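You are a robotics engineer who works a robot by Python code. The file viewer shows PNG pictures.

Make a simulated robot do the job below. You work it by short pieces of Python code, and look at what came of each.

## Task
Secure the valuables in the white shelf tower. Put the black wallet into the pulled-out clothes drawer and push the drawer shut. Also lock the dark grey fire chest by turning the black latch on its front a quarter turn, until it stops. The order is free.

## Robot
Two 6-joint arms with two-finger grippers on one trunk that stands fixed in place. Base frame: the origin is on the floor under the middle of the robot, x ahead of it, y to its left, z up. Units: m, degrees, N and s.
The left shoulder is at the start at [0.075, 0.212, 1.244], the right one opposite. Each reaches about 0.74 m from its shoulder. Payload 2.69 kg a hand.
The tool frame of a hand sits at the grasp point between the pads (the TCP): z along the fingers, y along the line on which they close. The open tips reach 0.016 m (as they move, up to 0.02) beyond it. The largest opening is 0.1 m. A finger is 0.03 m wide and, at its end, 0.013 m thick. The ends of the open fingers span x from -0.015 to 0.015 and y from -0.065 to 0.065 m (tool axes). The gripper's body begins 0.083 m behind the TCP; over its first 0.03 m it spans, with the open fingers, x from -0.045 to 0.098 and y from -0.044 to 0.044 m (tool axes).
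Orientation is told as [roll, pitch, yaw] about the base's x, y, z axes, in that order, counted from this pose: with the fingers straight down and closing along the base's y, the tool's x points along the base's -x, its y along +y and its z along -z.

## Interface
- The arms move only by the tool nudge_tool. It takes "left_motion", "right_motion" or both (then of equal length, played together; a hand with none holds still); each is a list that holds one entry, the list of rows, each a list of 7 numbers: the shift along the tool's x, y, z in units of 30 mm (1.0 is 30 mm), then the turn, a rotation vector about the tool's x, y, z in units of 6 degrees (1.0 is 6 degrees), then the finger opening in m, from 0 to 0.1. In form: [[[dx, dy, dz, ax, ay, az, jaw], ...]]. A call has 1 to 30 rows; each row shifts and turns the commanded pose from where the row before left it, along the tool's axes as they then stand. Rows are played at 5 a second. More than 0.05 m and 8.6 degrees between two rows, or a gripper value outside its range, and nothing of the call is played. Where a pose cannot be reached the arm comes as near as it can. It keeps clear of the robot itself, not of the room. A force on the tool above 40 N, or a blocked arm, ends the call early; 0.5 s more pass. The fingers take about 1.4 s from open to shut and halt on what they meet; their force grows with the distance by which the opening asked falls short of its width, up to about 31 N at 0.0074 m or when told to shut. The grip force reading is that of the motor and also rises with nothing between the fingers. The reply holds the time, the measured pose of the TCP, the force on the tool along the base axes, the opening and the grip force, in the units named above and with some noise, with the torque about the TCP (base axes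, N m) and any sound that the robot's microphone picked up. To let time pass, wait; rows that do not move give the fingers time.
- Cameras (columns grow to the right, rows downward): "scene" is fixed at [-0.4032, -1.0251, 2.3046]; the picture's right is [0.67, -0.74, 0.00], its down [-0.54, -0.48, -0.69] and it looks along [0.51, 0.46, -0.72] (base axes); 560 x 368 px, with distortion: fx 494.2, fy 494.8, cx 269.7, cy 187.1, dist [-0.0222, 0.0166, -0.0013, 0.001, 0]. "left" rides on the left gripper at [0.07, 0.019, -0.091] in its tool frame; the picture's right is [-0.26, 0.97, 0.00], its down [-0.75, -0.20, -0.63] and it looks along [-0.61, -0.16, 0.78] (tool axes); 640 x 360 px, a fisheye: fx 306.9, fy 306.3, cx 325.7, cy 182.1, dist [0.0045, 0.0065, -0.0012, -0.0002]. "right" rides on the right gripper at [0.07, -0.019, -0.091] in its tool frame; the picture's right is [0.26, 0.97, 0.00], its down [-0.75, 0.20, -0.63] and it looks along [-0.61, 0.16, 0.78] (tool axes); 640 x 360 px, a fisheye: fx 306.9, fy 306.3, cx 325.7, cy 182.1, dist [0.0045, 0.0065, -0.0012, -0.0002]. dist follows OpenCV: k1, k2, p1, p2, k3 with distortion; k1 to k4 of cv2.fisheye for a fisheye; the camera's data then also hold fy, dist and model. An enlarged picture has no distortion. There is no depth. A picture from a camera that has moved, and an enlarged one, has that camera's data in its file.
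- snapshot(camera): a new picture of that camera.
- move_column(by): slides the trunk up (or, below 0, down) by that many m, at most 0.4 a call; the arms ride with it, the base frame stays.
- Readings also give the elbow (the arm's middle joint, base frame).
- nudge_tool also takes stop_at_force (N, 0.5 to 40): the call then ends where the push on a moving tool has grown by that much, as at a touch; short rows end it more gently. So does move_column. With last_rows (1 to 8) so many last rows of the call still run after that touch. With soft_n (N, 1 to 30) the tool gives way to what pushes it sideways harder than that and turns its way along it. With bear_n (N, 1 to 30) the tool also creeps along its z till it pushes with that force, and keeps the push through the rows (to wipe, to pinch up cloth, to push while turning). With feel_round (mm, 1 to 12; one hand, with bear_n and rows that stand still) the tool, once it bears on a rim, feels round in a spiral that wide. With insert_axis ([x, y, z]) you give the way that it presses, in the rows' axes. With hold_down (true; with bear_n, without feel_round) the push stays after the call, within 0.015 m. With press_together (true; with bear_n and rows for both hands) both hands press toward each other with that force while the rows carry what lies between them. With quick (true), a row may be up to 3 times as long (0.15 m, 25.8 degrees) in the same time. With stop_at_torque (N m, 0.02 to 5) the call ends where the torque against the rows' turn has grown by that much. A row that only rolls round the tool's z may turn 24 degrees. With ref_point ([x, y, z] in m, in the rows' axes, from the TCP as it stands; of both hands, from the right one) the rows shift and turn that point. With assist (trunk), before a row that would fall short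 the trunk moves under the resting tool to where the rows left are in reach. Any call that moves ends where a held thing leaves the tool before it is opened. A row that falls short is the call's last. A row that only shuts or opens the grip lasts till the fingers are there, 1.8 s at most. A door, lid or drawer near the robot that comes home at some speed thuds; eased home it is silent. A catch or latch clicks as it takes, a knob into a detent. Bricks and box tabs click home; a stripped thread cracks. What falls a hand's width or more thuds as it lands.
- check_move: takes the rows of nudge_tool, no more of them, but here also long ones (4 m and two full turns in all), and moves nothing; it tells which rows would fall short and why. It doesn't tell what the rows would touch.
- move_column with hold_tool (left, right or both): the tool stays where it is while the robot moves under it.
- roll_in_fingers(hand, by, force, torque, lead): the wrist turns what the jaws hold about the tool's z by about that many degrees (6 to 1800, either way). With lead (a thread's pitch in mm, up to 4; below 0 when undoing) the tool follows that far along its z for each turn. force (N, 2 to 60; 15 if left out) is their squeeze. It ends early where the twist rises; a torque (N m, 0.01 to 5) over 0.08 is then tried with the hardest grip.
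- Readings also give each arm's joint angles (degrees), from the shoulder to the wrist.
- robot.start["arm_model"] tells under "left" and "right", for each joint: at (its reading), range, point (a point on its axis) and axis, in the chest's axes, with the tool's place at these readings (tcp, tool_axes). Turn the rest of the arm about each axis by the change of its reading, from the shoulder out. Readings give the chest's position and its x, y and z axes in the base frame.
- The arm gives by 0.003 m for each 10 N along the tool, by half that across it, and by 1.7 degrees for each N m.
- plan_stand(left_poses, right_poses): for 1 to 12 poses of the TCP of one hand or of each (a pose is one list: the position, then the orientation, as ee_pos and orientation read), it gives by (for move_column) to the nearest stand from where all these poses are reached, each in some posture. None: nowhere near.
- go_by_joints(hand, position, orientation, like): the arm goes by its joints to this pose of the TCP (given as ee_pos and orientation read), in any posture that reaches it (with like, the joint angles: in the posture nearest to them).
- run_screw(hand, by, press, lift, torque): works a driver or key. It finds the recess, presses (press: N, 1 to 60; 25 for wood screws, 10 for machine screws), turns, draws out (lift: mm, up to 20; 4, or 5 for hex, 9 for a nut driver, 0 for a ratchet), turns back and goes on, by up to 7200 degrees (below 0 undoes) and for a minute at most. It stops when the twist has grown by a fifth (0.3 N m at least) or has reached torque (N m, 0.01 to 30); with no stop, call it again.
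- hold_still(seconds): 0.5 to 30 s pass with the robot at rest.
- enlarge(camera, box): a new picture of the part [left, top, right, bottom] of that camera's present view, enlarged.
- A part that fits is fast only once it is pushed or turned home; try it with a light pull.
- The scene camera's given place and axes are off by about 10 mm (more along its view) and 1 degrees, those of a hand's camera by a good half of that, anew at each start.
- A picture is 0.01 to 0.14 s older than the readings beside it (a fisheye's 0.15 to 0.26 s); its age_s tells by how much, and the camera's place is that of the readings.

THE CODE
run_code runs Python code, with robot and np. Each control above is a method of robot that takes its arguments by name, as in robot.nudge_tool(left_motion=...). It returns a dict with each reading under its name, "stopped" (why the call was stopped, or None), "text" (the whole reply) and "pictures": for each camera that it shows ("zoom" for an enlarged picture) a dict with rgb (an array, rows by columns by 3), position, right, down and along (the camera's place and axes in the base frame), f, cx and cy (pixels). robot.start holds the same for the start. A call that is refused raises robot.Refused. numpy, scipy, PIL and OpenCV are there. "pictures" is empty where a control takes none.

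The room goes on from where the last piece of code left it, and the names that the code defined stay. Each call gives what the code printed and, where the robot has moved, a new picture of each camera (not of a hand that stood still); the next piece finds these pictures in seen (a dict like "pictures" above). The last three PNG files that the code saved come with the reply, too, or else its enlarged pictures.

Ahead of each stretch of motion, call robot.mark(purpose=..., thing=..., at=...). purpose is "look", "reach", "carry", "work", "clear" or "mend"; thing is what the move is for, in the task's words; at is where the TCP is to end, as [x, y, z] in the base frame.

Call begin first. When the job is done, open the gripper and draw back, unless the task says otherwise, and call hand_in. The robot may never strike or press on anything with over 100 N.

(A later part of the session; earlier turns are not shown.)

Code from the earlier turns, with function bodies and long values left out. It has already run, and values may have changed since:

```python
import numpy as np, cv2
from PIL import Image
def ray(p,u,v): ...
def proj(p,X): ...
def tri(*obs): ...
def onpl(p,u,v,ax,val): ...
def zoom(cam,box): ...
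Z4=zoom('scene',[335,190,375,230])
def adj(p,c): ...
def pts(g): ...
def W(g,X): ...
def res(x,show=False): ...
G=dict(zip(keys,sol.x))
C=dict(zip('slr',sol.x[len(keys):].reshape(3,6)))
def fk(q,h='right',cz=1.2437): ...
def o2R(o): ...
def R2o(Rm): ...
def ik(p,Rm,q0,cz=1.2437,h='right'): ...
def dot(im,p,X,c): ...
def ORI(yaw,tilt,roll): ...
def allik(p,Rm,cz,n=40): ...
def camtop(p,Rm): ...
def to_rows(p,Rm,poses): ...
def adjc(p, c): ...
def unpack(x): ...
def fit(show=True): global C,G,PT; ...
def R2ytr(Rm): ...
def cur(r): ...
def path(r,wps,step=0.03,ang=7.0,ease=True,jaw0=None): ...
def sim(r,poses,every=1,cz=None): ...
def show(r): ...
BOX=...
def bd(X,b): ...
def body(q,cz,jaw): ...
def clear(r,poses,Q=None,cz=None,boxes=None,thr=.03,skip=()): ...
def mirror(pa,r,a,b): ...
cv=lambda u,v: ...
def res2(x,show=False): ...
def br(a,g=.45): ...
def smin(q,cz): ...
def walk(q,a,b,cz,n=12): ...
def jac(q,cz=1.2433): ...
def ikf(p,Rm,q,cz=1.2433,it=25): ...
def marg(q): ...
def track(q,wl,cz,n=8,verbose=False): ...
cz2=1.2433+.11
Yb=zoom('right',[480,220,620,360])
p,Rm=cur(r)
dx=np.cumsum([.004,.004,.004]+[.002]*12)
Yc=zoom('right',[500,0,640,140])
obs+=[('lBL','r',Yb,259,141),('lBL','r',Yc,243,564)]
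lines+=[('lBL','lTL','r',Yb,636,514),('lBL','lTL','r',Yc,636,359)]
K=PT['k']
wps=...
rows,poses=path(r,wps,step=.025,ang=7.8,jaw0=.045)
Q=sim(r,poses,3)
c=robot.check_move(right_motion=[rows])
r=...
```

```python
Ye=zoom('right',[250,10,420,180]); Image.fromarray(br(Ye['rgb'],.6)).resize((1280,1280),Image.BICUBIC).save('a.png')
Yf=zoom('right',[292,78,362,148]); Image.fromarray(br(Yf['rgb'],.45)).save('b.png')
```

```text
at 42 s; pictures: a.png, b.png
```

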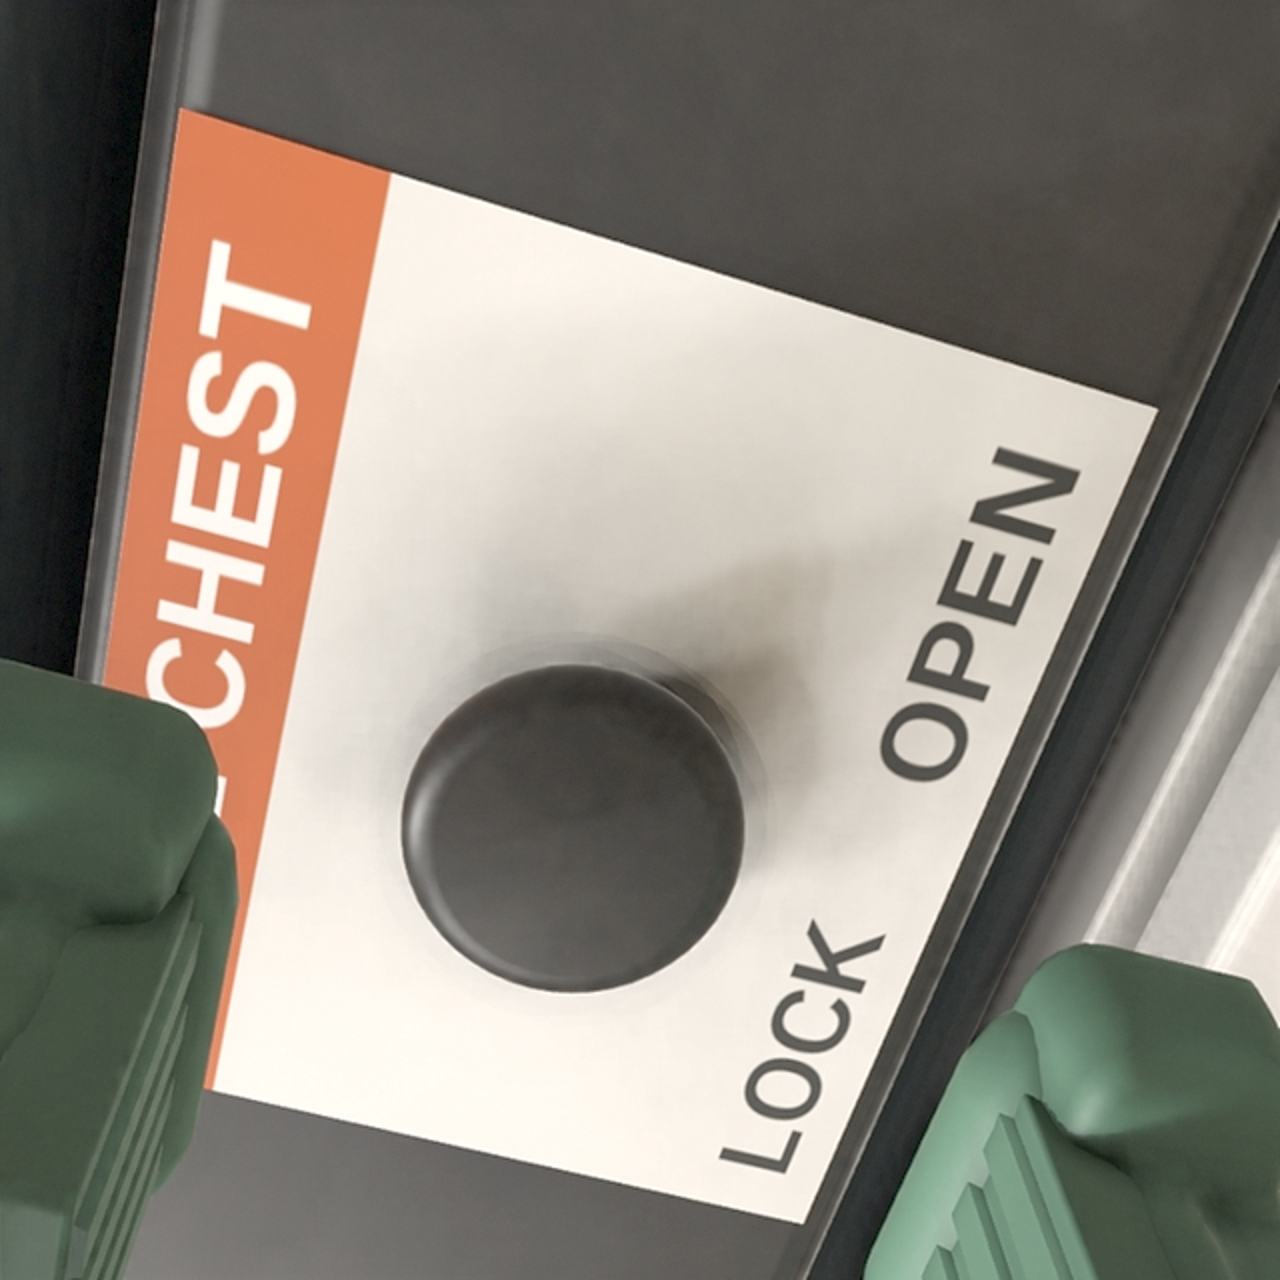

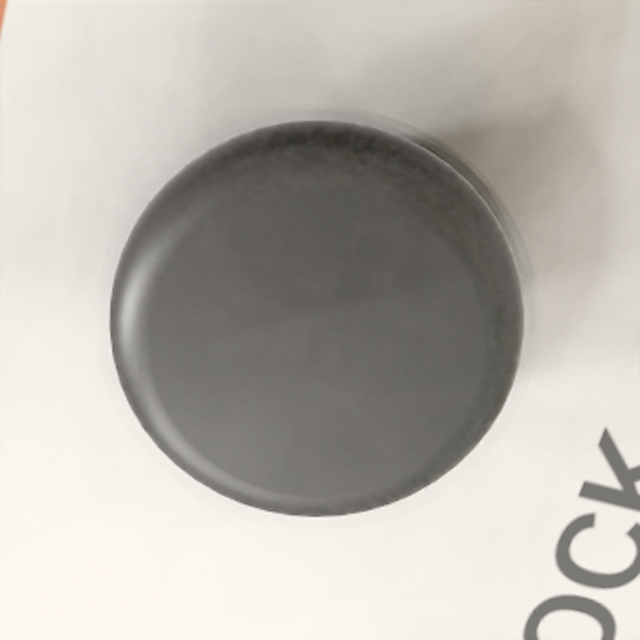

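```python
obs+=[('lTR','r',Ye,180/2,108/2),('lBR','r',Ye,1158/2,409/2),('lBL','r',Ye,803/2,1223/2),('k','r',Yf,317,318)]
lines+=[('lBL','lTL','r',Ye,213/2,1090/2)]
fit(True); K=PT['k']
Yfa=adjc(Yf,C['r']); Yea=adjc(Ye,C['r']); Yca=adjc(Yc,C['r']); Z4a=adjc(Z4,C['s']); Yba=adjc(Yb,C['r'])
print('diam',np.linalg.norm(onpl(Yfa,110,320,0,K[0])-onpl(Yfa,523,320,0,K[0])))
def circ(im,pa,x,rad,col,sc=1):
    for a in np.linspace(0,6.28,48):
        u=proj(pa,[x,K[1]+rad*np.cos(a),K[2]+rad*np.sin(a)])*sc; cv2.circle(im,(int(u[0]),int(u[1])),1,col,-1)
ims=[]
for pic,pa in ((Yf,Yfa),(Yc,Yca),(Z4,Z4a),(Yb,Yba)):
    im=br(pic['rgb'],.5).copy(); circ(im,pa,K[0],.0125,(255,0,0)); circ(im,pa,G['xl1'],.008,(0,255,0))
    o=np.zeros((640,640,3),np.uint8); o[:im.shape[0],:im.shape[1]]=im; ims.append(o)
Image.fromarray(np.vstack([np.hstack(ims[:2]),np.hstack(ims[2:])])).save('a.png')
```

```text
dTR r 0.6; dTR l 1.9; dTR s 0.9; dTRb r 0.4; dTRb l 0.7; dTRb s 0.4; dBR r 0.8; dBR s 1.1; dBL r 0.9; dBL l 1.2; dTL l 2.4; hR r 0.4; hR s 1.7; hR l 3.1; hL r 0.2; hL s 1.3; hL l 3.5; sR r 1.5; sR l 1.8; sL r 0.3; uL s 1.0; uR s 0.4; uR l 3.9; lTL s 0.3; lTL l 0.1; lTR s 0.3; lTR l 0.7; lBL s 0.5; lBL l 0.8; lBL r 1.0; lBR s 0.6; k s 0.7; k l 1.0; w1 r 1.7; w1 s 1.3; w2 r 0.7; w2 s 0.5; w3 r 1.6; w4 r 1.3; sBL r 0.9; sL r 1.0; w4 r 0.2; w3 r 1.5; p1 s 0.0; p1 r 0.0; p2 s 0.3; p2 r 0.5; p2 r 0.1; p3 s 0.9; p3 r 0.9; p3 r 0.3; w1 r 0.1; w3 r 0.2; v1 r 0.4; v1 r 0.2; v2 r 0.9; v2 r 1.0; lBL r 0.2; lBL r 0.3; lTR r 0.2; lBR r 0.3; lBL r 0.7; k r 0.0; line r -2.8; line r 2.2; line r -0.6; line r 0.5; line r 4.2; line r -1.3; line s 0.8; line s 0.2; line r 0.9; line r 0.3; line r -1.7; line r 0.6; line r 2.7; F a 1.56; F a 0.71; F a 1.66; F a 0.51; F b 1.81; F b 1.01; F c 0.41; F c 0.44; F c 0.59; F c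 0.83; F d 0.36; F d 0.96; 
{'th': (-0.0007, 0.0022), 'xf': (0.3541, 0.0009), 'zt': (1.0056, 0.0013), 'xs': (0.5744, 0.0006), 'zs': (1.0073, 0.0011), 'zu': (1.3226, 0.002), 'kx': (0.5543, 0.0018), 'ky': (-0.4898, 0.0009), 'kz': (1.0573, 0.0004), 'wz': (1.0238, 0.0011)}
{'s': (array([-0.0075, -0.0021,  0.0066]), array([-0.03, -0.49, -0.14])), 'l': (array([-0.0003,  0.0011, -0.0034]), array([-0.71, -0.06, -0.13])), 'r': (array([-0.0016,  0.0043,  0.0031]), array([ 0.61,  0.38, -0.27]))}
{'dTR': [0.3539, -0.7103, 1.0056], 'dTRb': [0.3691, -0.7104, 1.0056], 'dBR': [0.3539, -0.7103, 0.7547], 'dBL': [0.3543, -0.0691, 0.7547], 'dTL': [0.3543, -0.0691, 1.0056], 'hR': [0.3541, -0.439, 0.878], 'hL': [0.3541, -0.3395, 0.878], 'sR': [0.5742, -0.6947, 1.0073], 'sL': [0.5746, -0.0826, 1.0073], 'uL': [0.5746, -0.0826, 1.3226], 'uR': [0.5742, -0.6947, 1.3226], 'lTL': [0.566, -0.4517, 1.0934], 'lTR': [0.5664, -0.526, 1.0934], 'lBL': [0.566, -0.4517, 1.0242], 'lBR': [0.5664, -0.526, 1.0242], 'k': [0.5542, -0.4898, 1.0573], 'w1': [0.8159, -0.1453, 1.0238], 'w2': [0.7439, -0.1383, 1.0238], 'w3': [0.8077, -0.2465, 1.0238], 'w4': [0.735, -0.2414, 1.0238], 'sBL': [0.8898, -0.0828, 1.0073], 'p1': [0.6132, -0.1706, 0.8502], 'p2': [0.6109, -0.2711, 0.8568], 'p3': [0.5893, -0.3161, 0.8526], 'a': [0.0103, 0.0413, -0.0227], 'b': [0.01, 0.0493, 0.0033], 'c': [0.01, 0.0244, -0.0236], 'd': [0.01, 0.0227, 0.0038], 'v1': [0.6453, -0.1564, 1.021], 'v2': [0.6474, -0.267, 1.0209]}
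diam 0.02537341128031464
at 42 s; pictures: a.png
```

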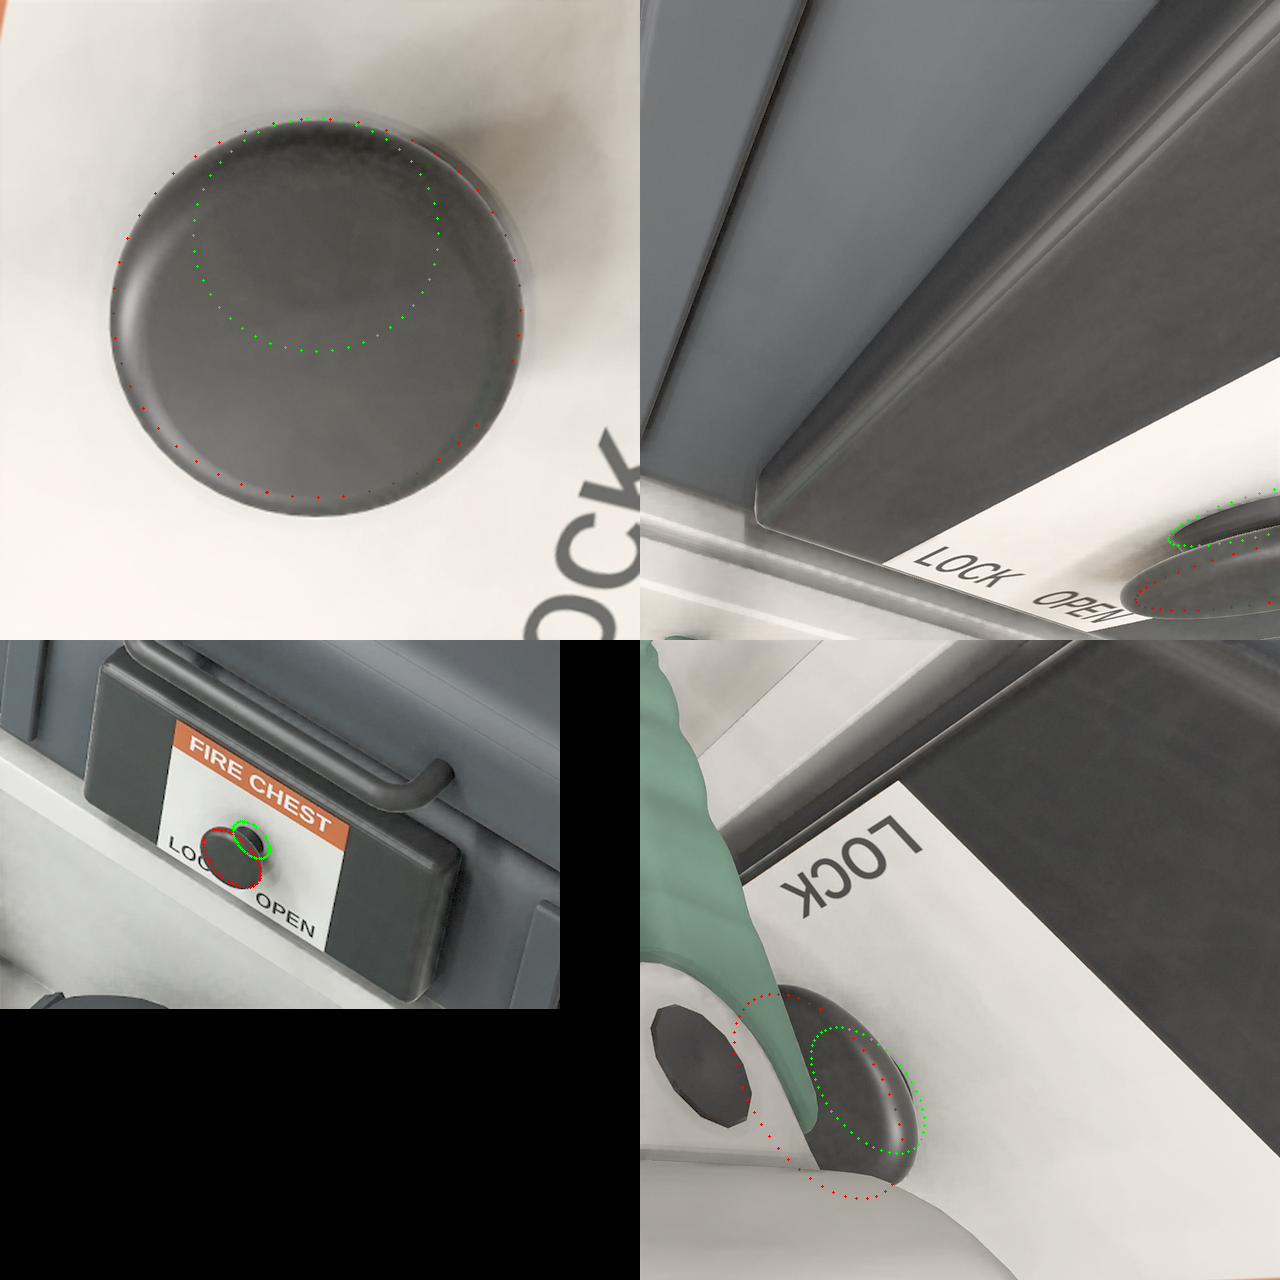

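```python
p,Rm=cur(r); tgt=np.array([.5443,-.4893,1.0571]); Rk=ORI(0,90,270)
fr=[.15,.35,.55,.72,.84,.92,.97,1.0]
poses=[(np.array([p[0]+(tgt[0]-p[0])*f,*(p[1:]+(tgt[1:]-p[1:])*min(1,f*1.8))]),Rk,.045-.007*min(1,f*1.5)) for f in fr]
rows=to_rows(p,Rm,poses)
c=robot.check_move(right_motion=[rows]); print(c['text'])
r=robot.nudge_tool(right_motion=[rows],stop_at_force=4); show(r); rd11=r
Yg=zoom('right',[230,50,430,250]); Image.fromarray(br(Yg['rgb'],.6)).resize((960,960),Image.BICUBIC).save('a.png')
Yh=zoom('scene',[325,190,375,235]); Image.fromarray(br(Yh['rgb'],.7)).save('b.png')
```

```text
every row is in reach
{'stopped': None, 't': 44.6, 'right_ee_pos': [0.5438, -0.4901, 1.0587], 'right_orientation': [-90.0, 0.4, 89.8], 'right_wrist_force': [-0.3, -0.3, -0.3], 'right_moment': [-0.04, 0.01, 0.0], 'right_width': 0.0389, 'right_finger_force': 0.1, 'right_joint angles': [7.6, 33.8, 0.0, 58.4, -5.0, 24.2, -52.1], 'right_elbow': [0.1352, -0.3712, 1.12], 'chest position': [0.0, -0.0007, 1.353]}
["right joints allow a turn about the tool's z of: [220.0, -120.0]"]
at 45 s; pictures: scene, right, a.png, b.png
```

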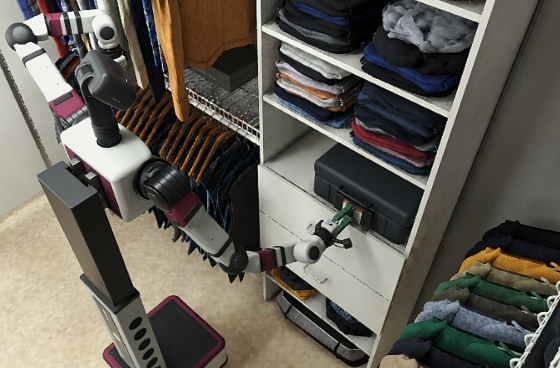

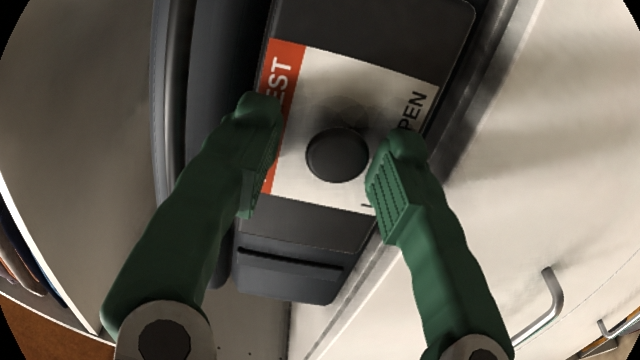

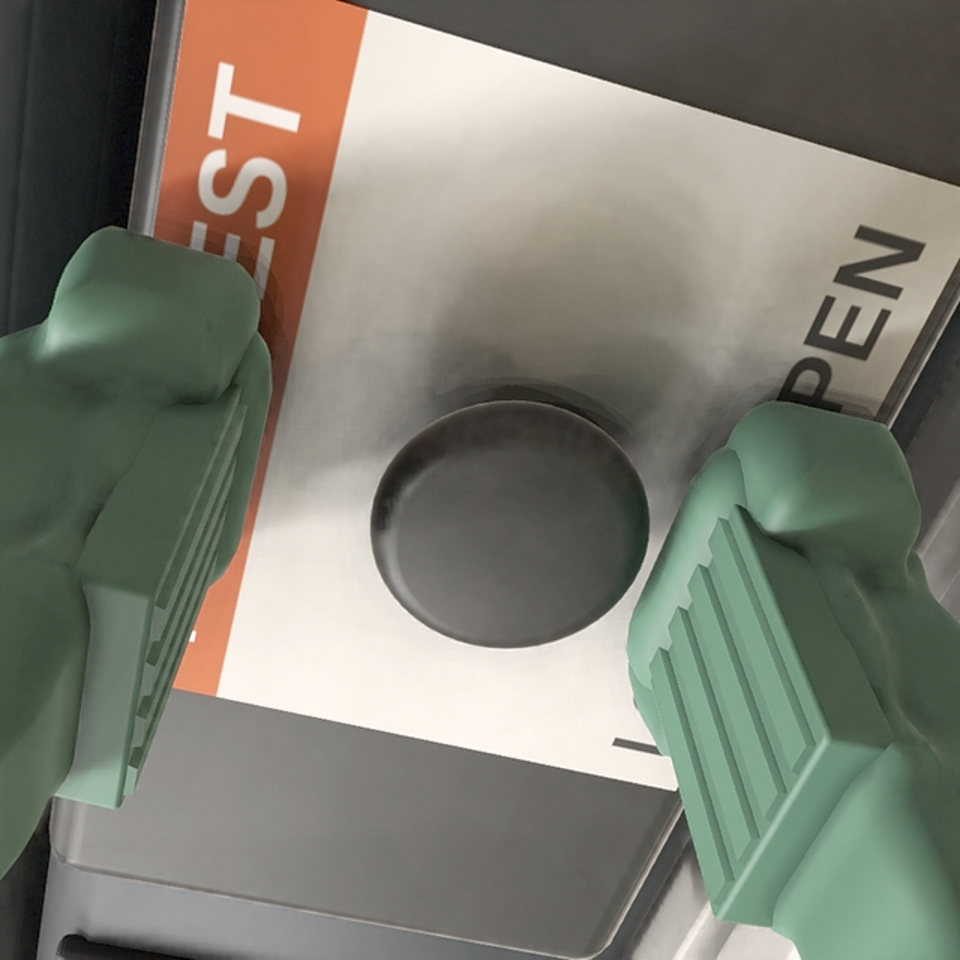

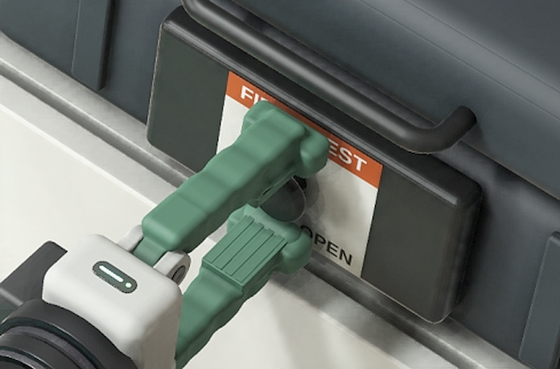

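```python
Yga=adjc(Yg,C['r']); p,Rm=cur(r)
for xk in (.5542,.5565):
    X=onpl(Yga,511/1.5,524/1.5,0,xk); print(X,(Rm.T@(X-p)).round(4), 'diam',np.linalg.norm(onpl(Yga,371/1.5,524/1.5,0,xk)-onpl(Yga,650/1.5,524/1.5,0,xk)))
print(mirror(Yga,r,(152/1.5,592/1.5),(828/1.5,740/1.5)),mirror(Yga,r,(240/1.5,398/1.5),(740/1.5,505/1.5)))
print('label BL',onpl(Yga,677/1.5,790/1.5,0,.566),PT['lBL'])
print(tri((Yga,511/1.5,524/1.5),(Yfa,317,318)))
```

```text
[ 0.5542 -0.4894  1.0557] [-0.0008  0.003   0.0104] diam 0.025645662401271634
[ 0.5565 -0.488   1.0552] [-0.0022  0.0035  0.0127] diam 0.026154158369177276
(array([ 0.0043,  0.0256, -0.0174]), np.float64(0.0002)) (array([0.0053, 0.0232, 0.0118]), np.float64(0.0005))
label BL [ 0.566  -0.4512  1.0226] [ 0.56602843 -0.45170031  1.02419494]
(array([ 0.5474, -0.4932,  1.0577]), [0.0006, 0.0006])
at 45 s; pictures: none, as the robot has not moved
```

```python
JK=.016
r=robot.nudge_tool(right_motion=[[[-.001/.03,.003/.03,.0005/.03,0,0,0,.033],[0,0,0,0,0,0,JK],[0,0,0,0,0,0,JK]]]); show(r); rd12=r
Yi=zoom('right',[230,50,430,250]); Image.fromarray(br(Yi['rgb'],.6)).resize((960,960),Image.BICUBIC).save('a.png')
```

```text
{'stopped': None, 't': 46.5, 'right_ee_pos': [0.5462, -0.4905, 1.0546], 'right_orientation': [-89.9, 0.3, 89.9], 'right_wrist_force': [2.3, 2.5, -0.8], 'right_mean force': [0.13, 1.28, -0.17], 'right_moment': [0.04, 0.05, -0.01], 'right_width': 0.0259, 'right_finger_force': 28.4, 'right_joint angles': [7.7, 33.4, 0.0, 57.9, -4.8, 24.5, -52.7], 'right_elbow': [0.1385, -0.3711, 1.1189], 'chest position': [0.0026, -0.0001, 1.3523]}
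["right joints allow a turn about the tool's z of: [220.0, -120.0]"]
at 46 s; pictures: scene, right, a.png
```

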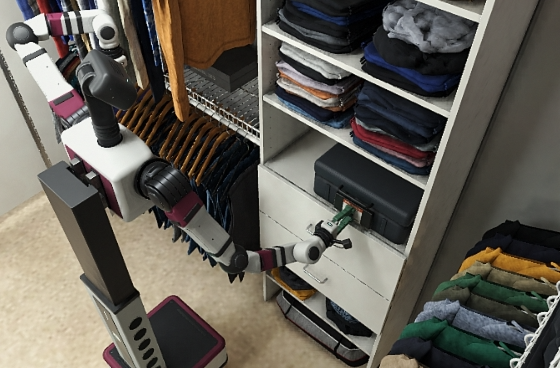

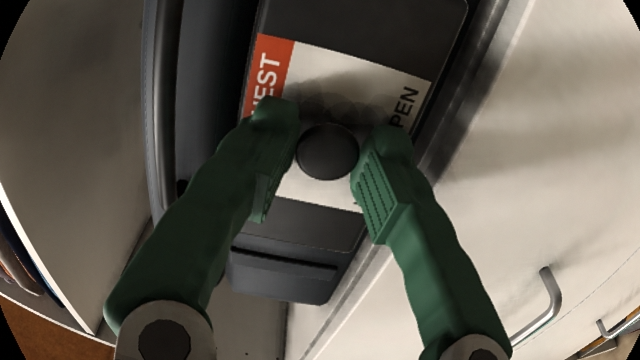

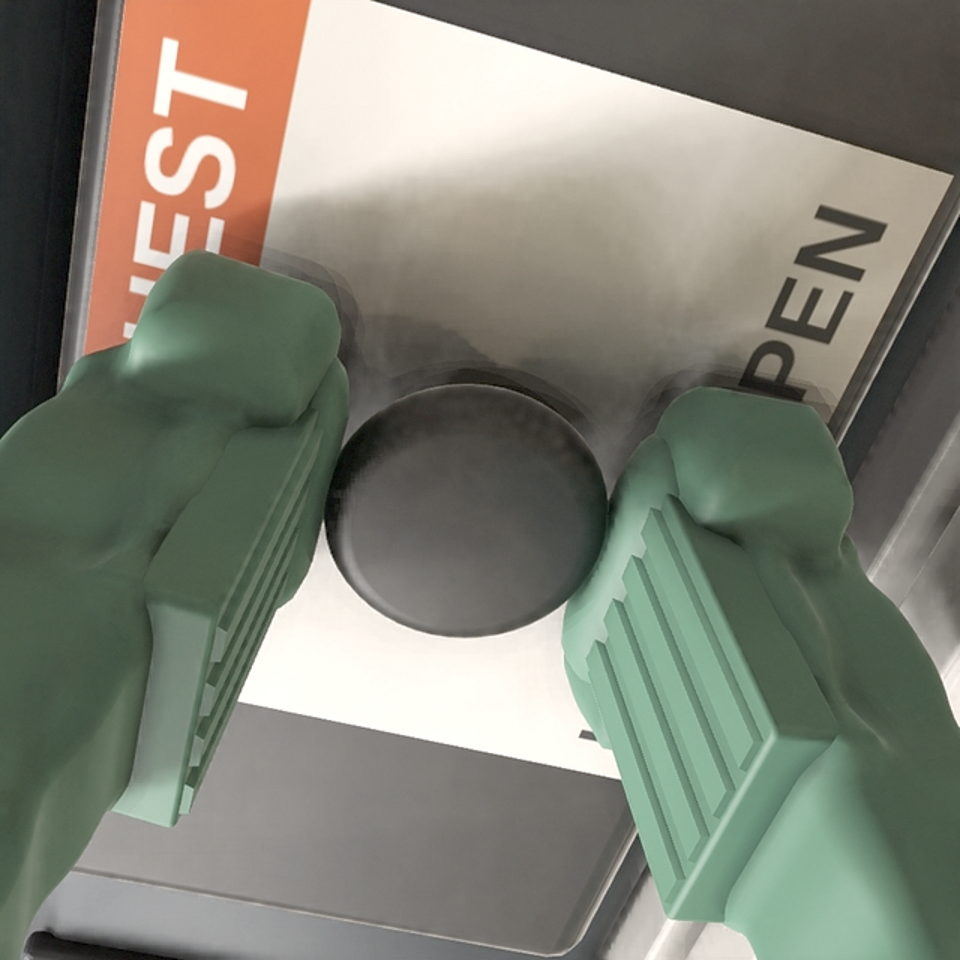

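```python
robot.mark(purpose='work',thing='black latch of the fire chest',at=[.546,-.49,1.055])
rows=[[0,0,0,0,0,a/6,JK] for a in (1.5,2,3,4,5,5,5)]
r=robot.nudge_tool(right_motion=[rows],stop_at_torque=.22); show(r); print(R2ytr(cur(r)[1]))
Yj=zoom('right',[230,50,430,250]); Image.fromarray(br(Yj['rgb'],.6)).resize((960,960),Image.BICUBIC).save('a.png')
```

```text
{'stopped': 'stopped in row 2 (right hand): the torque grew by the amount asked; the commanded pose is now the measured one', 't': 47.2, 'right_ee_pos': [0.5504, -0.4899, 1.0535], 'right_orientation': [-90.0, -0.3, 90.0], 'right_wrist_force': [9.1, -1.2, 0.5], 'right_moment': [0.09, 0.04, 0.05], 'right_width': 0.0218, 'right_finger_force': 18.2, 'right_joint angles': [8.5, 33.4, 0.0, 56.9, -5.1, 25.2, -51.8], 'right_elbow': [0.1407, -0.369, 1.1213], 'chest position': [0.0044, -0.0006, 1.353]}
["right joints allow a turn about the tool's z of: [220.0, -120.0]", 'stopped in row 2 (right hand): the torque grew by the amount asked; the commanded pose is now the measured one']
(np.float64(-1.2722218725854067e-14), np.float64(89.99999999999999), np.float64(270.3))
at 47 s; pictures: scene, right, a.png
```

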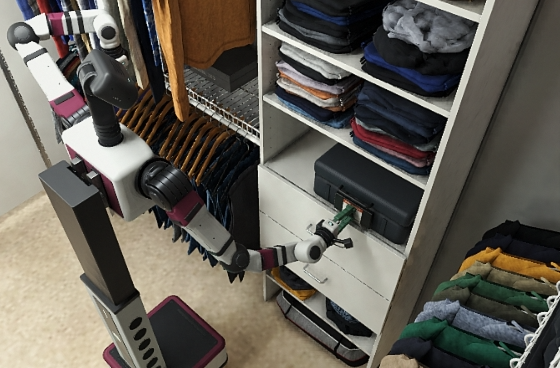

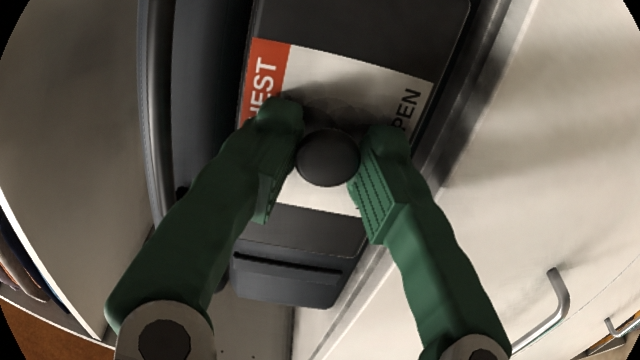

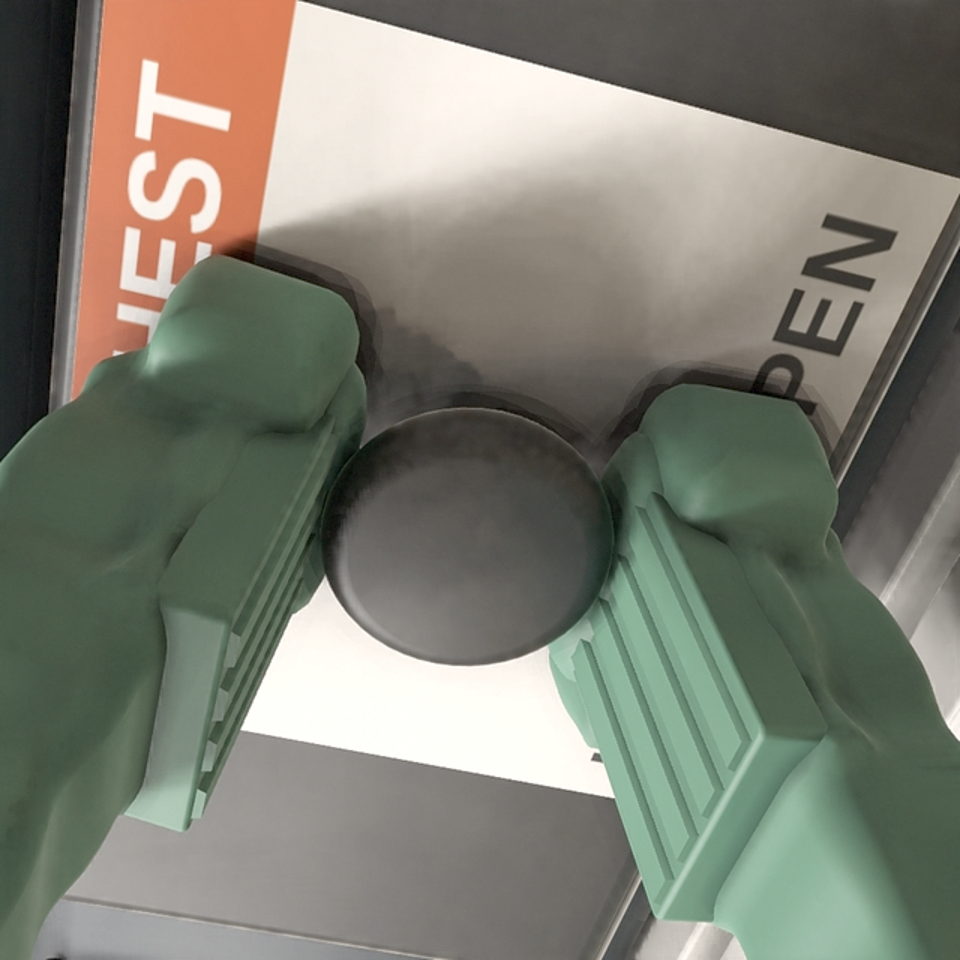

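```python
Yk=zoom('right',[230,50,430,250]); Image.fromarray(br(Yk['rgb'],.6)).resize((960,960),Image.BICUBIC).save('a.png')
Yl=zoom('scene',[333,197,367,227]); Image.fromarray(br(Yl['rgb'],.7)).resize((1120,738),Image.BICUBIC).save('b.png')
Ym=zoom('left',[55,225,115,285]); Image.fromarray(br(Ym['rgb'],.7)).save('c.png')
print(r['text'])
```

```text
t: 47.2
left_ee_pos: [0.2734, 0.2854, 1.3458]
left_orientation: [0.0, 0.2, 0.0]
left_wrist_force: [0.7, -0.6, 0.4]
left_moment: [0.01, -0.04, -0.01]
left_width: 0.1004
left_finger_force: 0.0
left_joint angles: [14.0, 134.9, 0.0, 117.5, -43.4, 83.4, -156.8]
left_elbow: [0.0678, 0.4172, 1.5587]
right_ee_pos: [0.5504, -0.4899, 1.0535]
right_orientation: [-90.0, -0.3, 90.0]
right_wrist_force: [9.1, -1.2, 0.5]
right_moment: [0.09, 0.04, 0.05]
right_width: 0.0218
right_finger_force: 18.2
right_joint angles: [8.5, 33.4, 0.0, 56.9, -5.1, 25.2, -51.8]
right_elbow: [0.1407, -0.369, 1.1213]
right joints allow a turn about the tool's z of: [220.0, -120.0]
trunk travel left (down, up): [-0.911, 0.029]
chest position: [0.0044, -0.0006, 1.353]
chest axes: [[1.0, 0.0011, -0.0029], [-0.0011, 1.0, 0.0005], [0.0029, -0.0005, 1.0]]
stopped in row 2 (right hand): the torque grew by the amount asked; the commanded pose is now the measured one
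at 47 s; pictures: a.png, b.png, c.png
```

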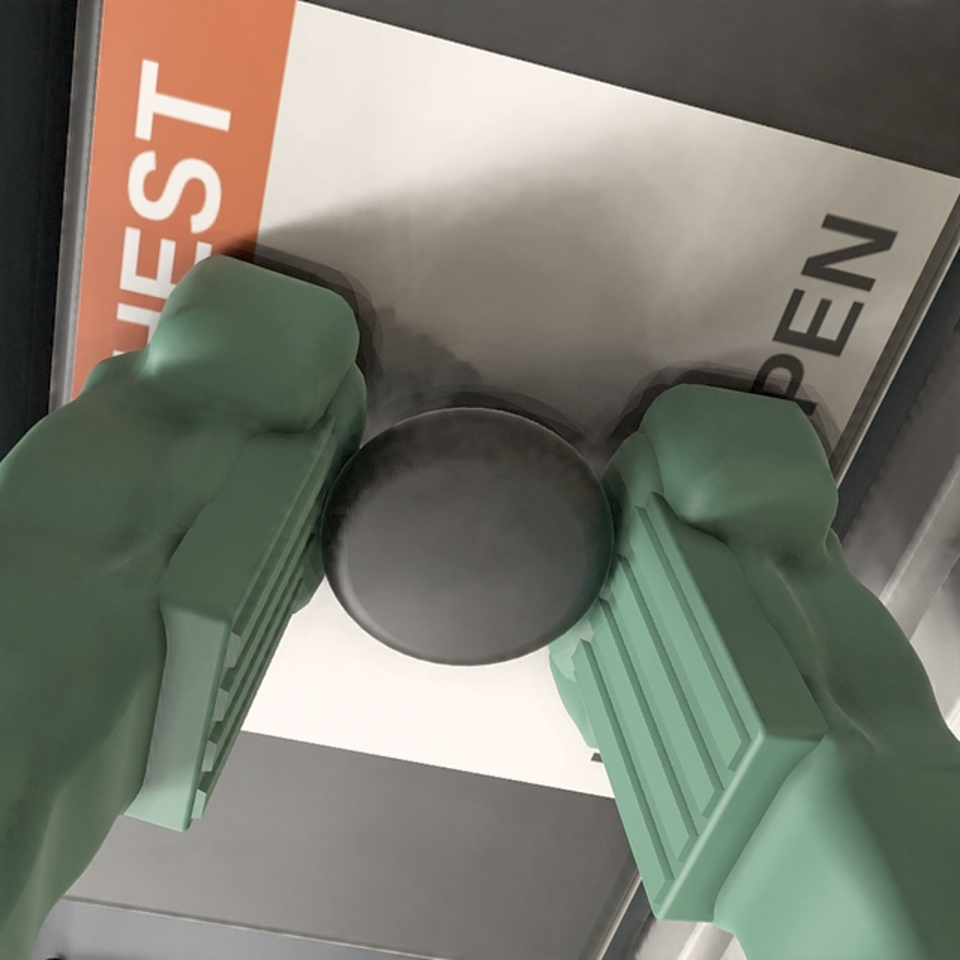

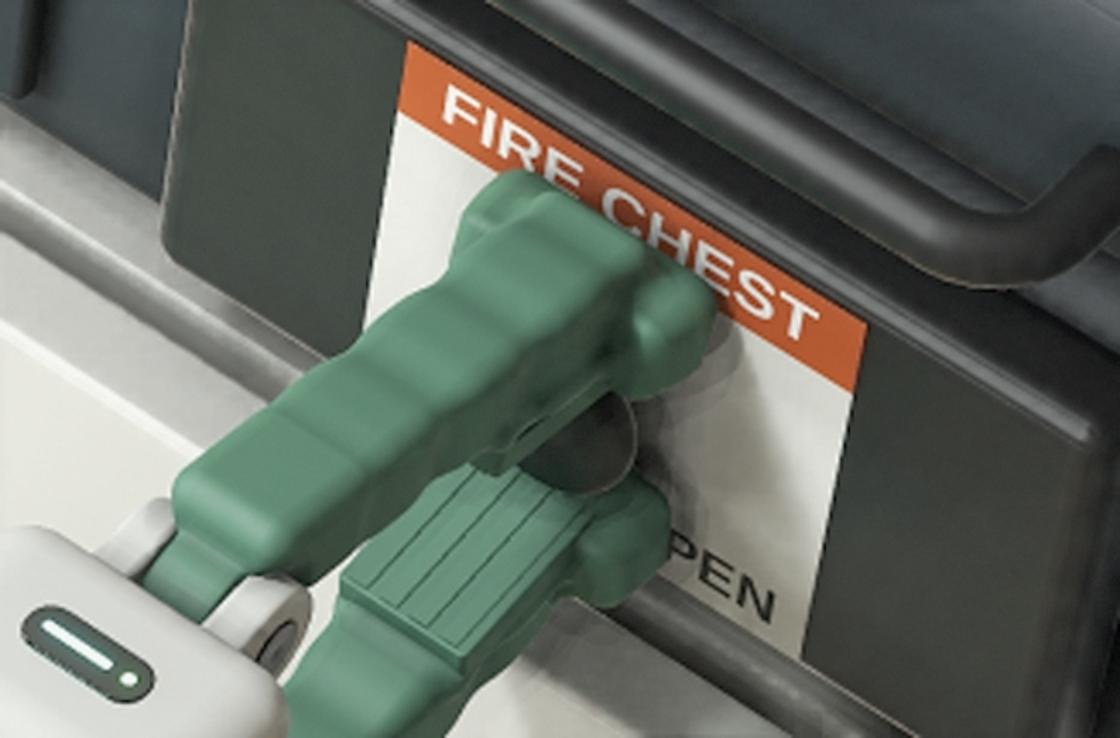

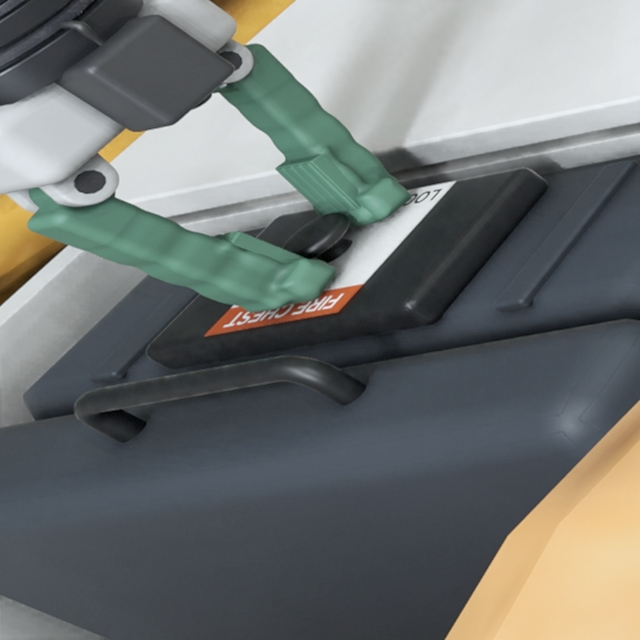

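```python
rows=[[0,0,0,0,0,-a/6,JK] for a in (1.5,2,3,4,5,5,5)]
r=robot.nudge_tool(right_motion=[rows],stop_at_torque=.22); show(r); print(R2ytr(cur(r)[1]))
Yj=zoom('right',[230,50,430,250]); Image.fromarray(br(Yj['rgb'],.6)).resize((960,960),Image.BICUBIC).save('a.png')
```

```text
{'stopped': 'stopped in row 4 (right hand): the torque grew by the amount asked; the commanded pose is now the measured one', 't': 48.5, 'right_ee_pos': [0.5505, -0.4899, 1.0534], 'right_orientation': [-89.9, 4.7, 89.9], 'right_wrist_force': [4.2, -0.4, -0.4], 'right_moment': [-0.11, 0.0, -0.01], 'right_width': 0.0214, 'right_finger_force': 18.7, 'right_joint angles': [8.7, 33.3, 0.0, 56.5, -5.7, 25.3, -56.5], 'right_elbow': [0.1411, -0.368, 1.1209], 'chest position': [0.0028, -0.0015, 1.3521]}
["right joints allow a turn about the tool's z of: [230.0, -110.0]", 'stopped in row 4 (right hand): the torque grew by the amount asked; the commanded pose is now the measured one']
(np.float64(-0.10819385912710526), np.float64(89.90033626165793), np.float64(265.29999287355156))
at 48 s; pictures: scene, right, a.png
```

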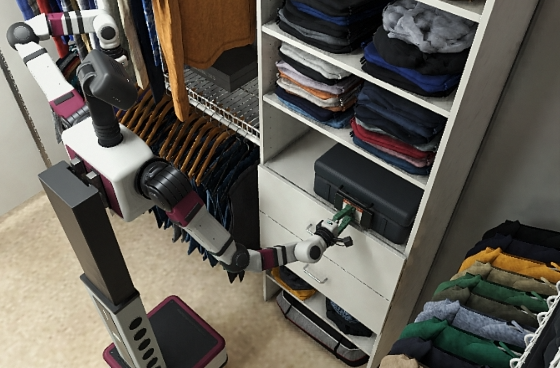

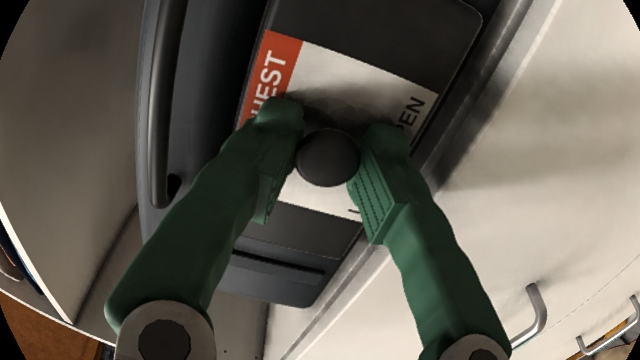

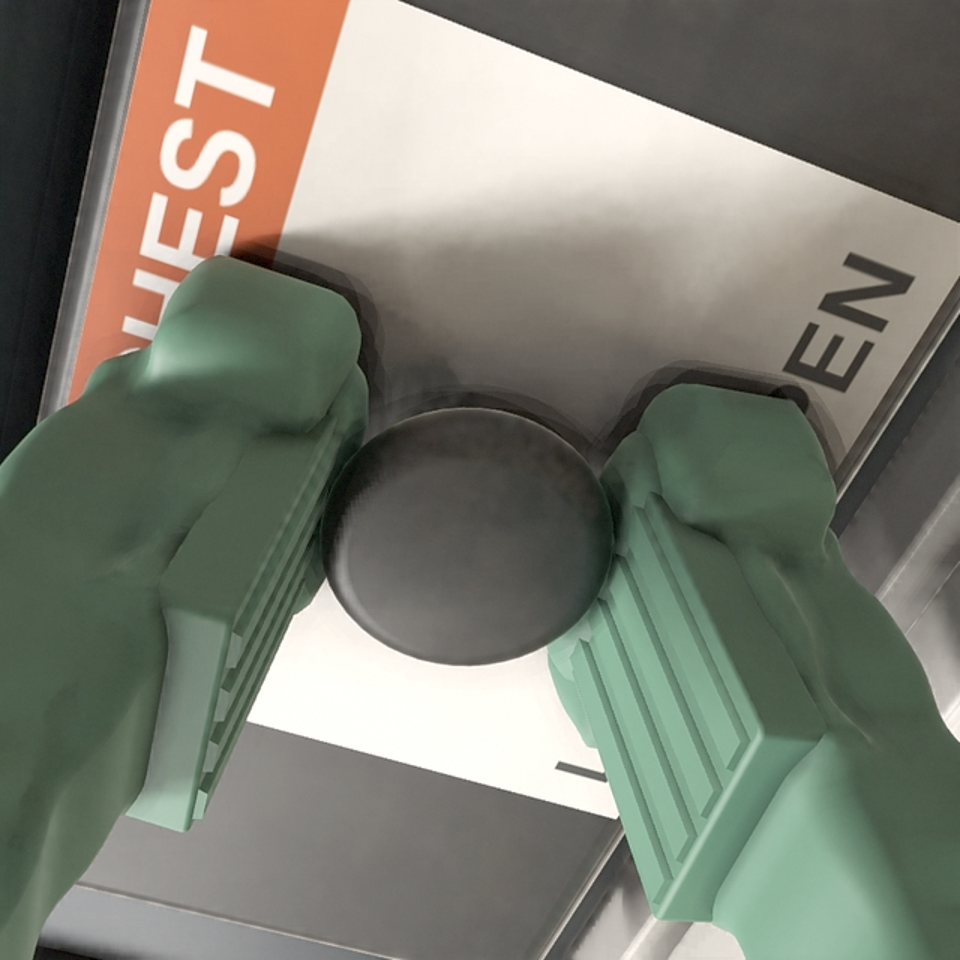

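```python
def enh(pic,c,R=110):
    a=pic['rgb'].astype(np.float32).mean(2); a=a[c[1]-R:c[1]+R,c[0]-R:c[0]+R]
    a=cv2.resize(a,(600,600),interpolation=cv2.INTER_CUBIC); a=np.log(np.maximum(a,1)+3)
    h=cv2.GaussianBlur(a,(0,0),3)-cv2.GaussianBlur(a,(0,0),22)
    return np.clip(128+h*1500,0,255).astype(np.uint8)
Image.fromarray(np.vstack([np.hstack([enh(Yg,(341,349)),enh(Yi,(311,340))]),np.hstack([enh(Yk,(312,357)),enh(Yj,(312,357))])])).save('a.png')
Yn=zoom('right',[290,118,366,194]); Image.fromarray(br(Yn['rgb'],.45)).resize((960,960),Image.BICUBIC).save('b.png')
Yo=zoom('left',[72,238,100,266]); Image.fromarray(br(Yo['rgb'],.6)).save('c.png')
```

```text
at 48 s; pictures: a.png, b.png, c.png
```

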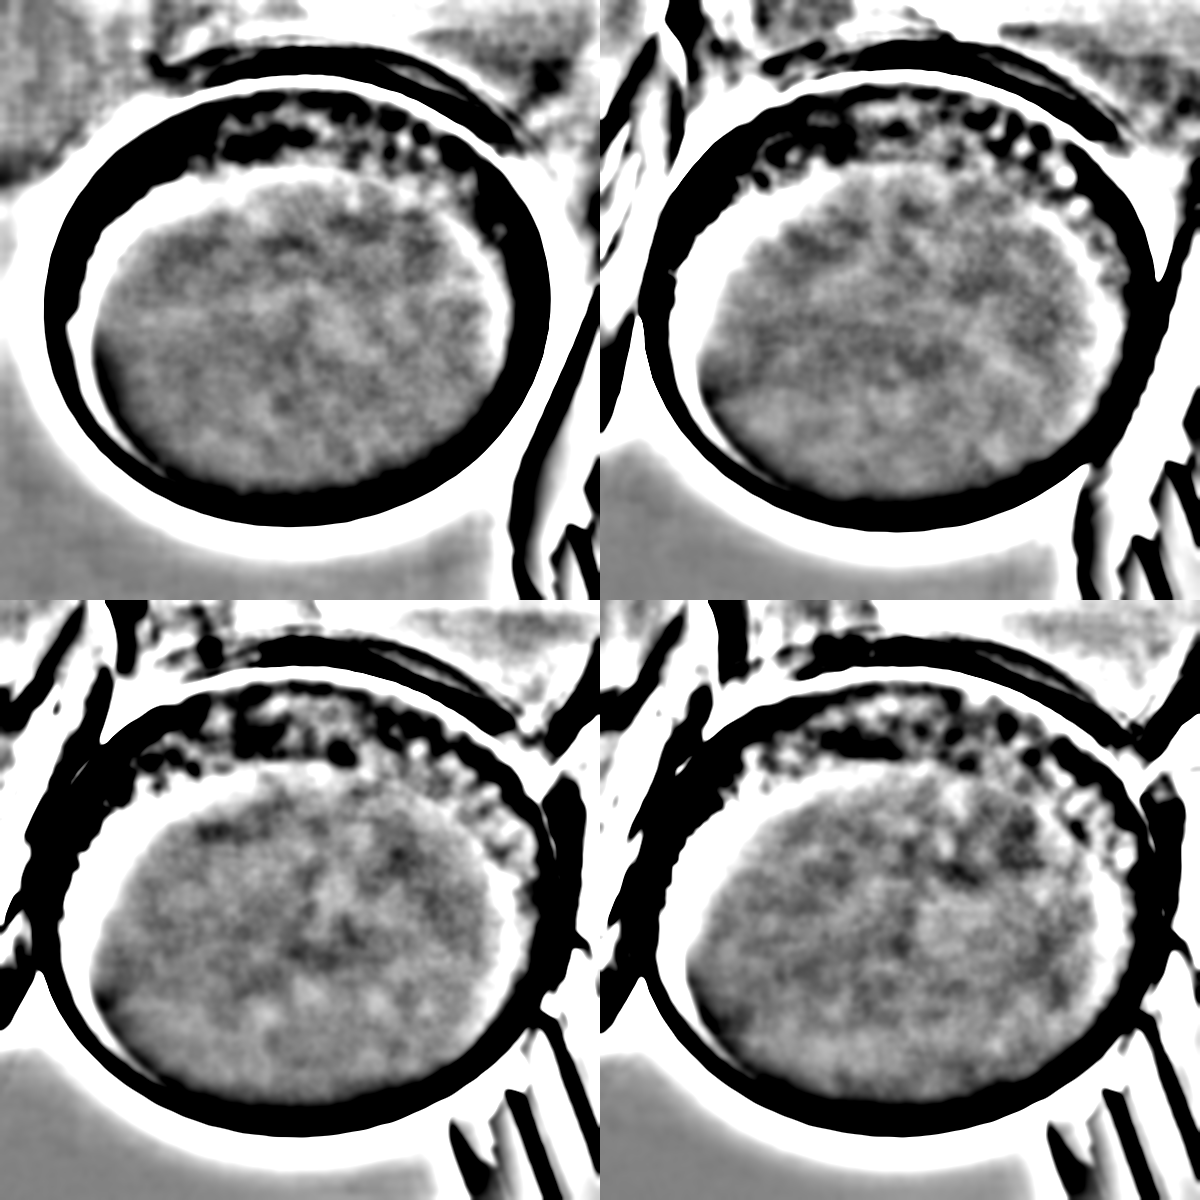

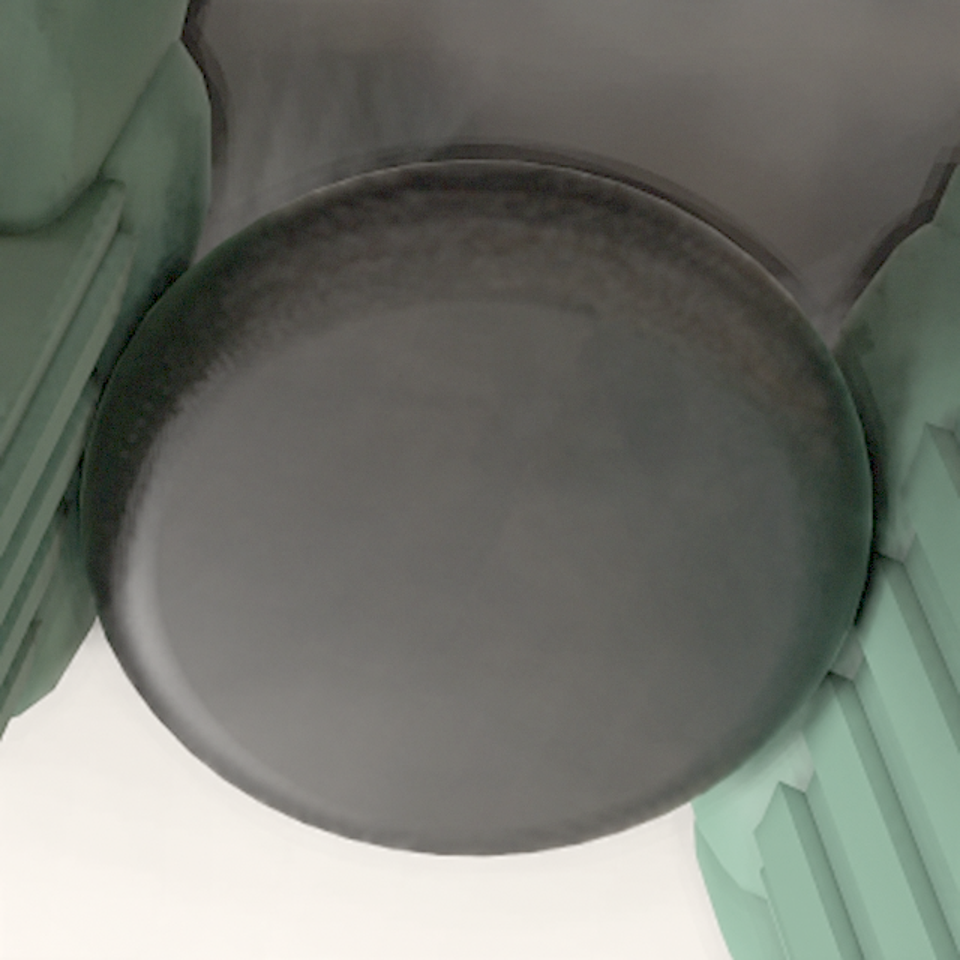

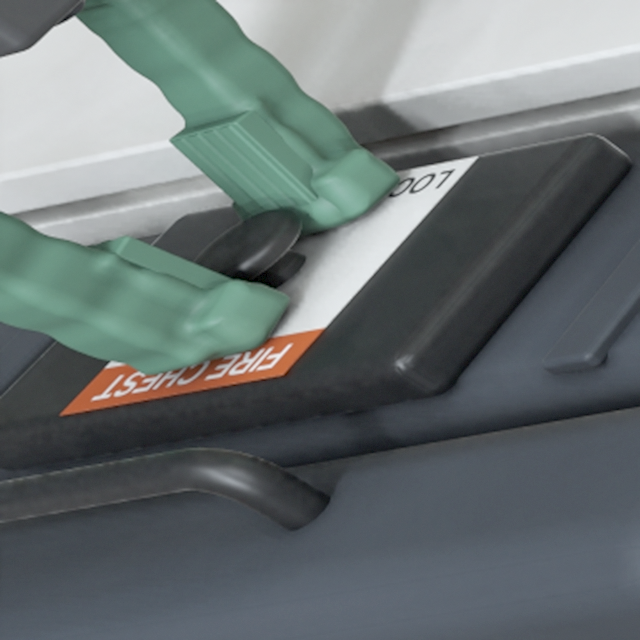

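```python
from scipy.ndimage import map_coordinates
def facets(pic,rd,xk=.5555,show=False,X0=None):
    pa=adjc(pic,C['r']); a=pic['rgb'].astype(float).mean(2)
    cy,cz_=(X0 if X0 is not None else (-.4892,1.056)); R0=.0128
    for it in range(3):
        A=[];RR=[]
        for an in np.radians(np.arange(0,360,.5)):
            rs=np.linspace(R0-.003,R0+.003,61) if it==0 else np.linspace(R0-.0012,R0+.0012,49)
            U=np.array([proj(pa,[xk,cy+q*np.cos(an),cz_+q*np.sin(an)]) for q in (rs[0],rs[-1])])
            U=U[0]+np.linspace(0,1,len(rs))[:,None]*(U[1]-U[0])
            v=map_coordinates(a,[U[:,1],U[:,0]],order=1)
            lo,hi=v[:5].mean(),v[-5:].mean()
            if hi>140 and lo<80:
                th=(lo+hi)/2; k=np.argmax(v>th); A.append(an); RR.append(rs[k-1]+(th-v[k-1])/(v[k]-v[k-1])*(rs[1]-rs[0]))
        A=np.array(A);RR=np.array(RR)
        M=np.c_[np.ones_like(A),np.cos(A),np.sin(A)]; co=np.linalg.lstsq(M,RR-R0,rcond=None)[0] if it<0 else np.linalg.solve(M.T@M+np.diag([5,.01,.01]),M.T@(RR-R0))
        cy+=co[1];cz_+=co[2];R0+=co[0]
    A=(A+np.pi)%(2*np.pi)-np.pi; o=np.argsort(A); A=A[o];RR=RR[o]
    e=RR-np.polyval(np.polyfit(A,RR,5),A)
    amp={N:np.mean(e*np.exp(-1j*N*A))*2 for N in (16,20,24,28,32,36,40,48,56,64,72,96)}
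    return A,e,amp
import matplotlib; matplotlib.use('Agg'); import matplotlib.pyplot as plt
fig,ax=plt.subplots(6,1,figsize=(11,11))
for a_,(n,pic) in zip(ax,(('Yf',Yf),('Yg',Yg),('Yi',Yi),('Yk',Yk),('Yj',Yj),('Yn',Yn))):
    try:
        A,e,amp=facets(pic,None); a_.plot(np.degrees(A),e*1e6,'.-'); a_.set_title(n); a_.set_xlim(-70,70)
        print(n,len(A),{N:(round(abs(v)*1e6),round(-np.degrees(np.angle(v))/N,1)) for N,v in amp.items()})
    except Exception as ex: print(n,ex)
plt.tight_layout(); plt.savefig('a.png')
```

```text
Traceback (most recent call last):
  File "code64", line 23, in <module>
    import matplotlib; matplotlib.use('Agg'); import matplotlib.pyplot as plt
    ^^^^^^^^^^^^^^^^^
ModuleNotFoundError: No module named 'matplotlib'
at 48 s; pictures: none, as the robot has not moved
```

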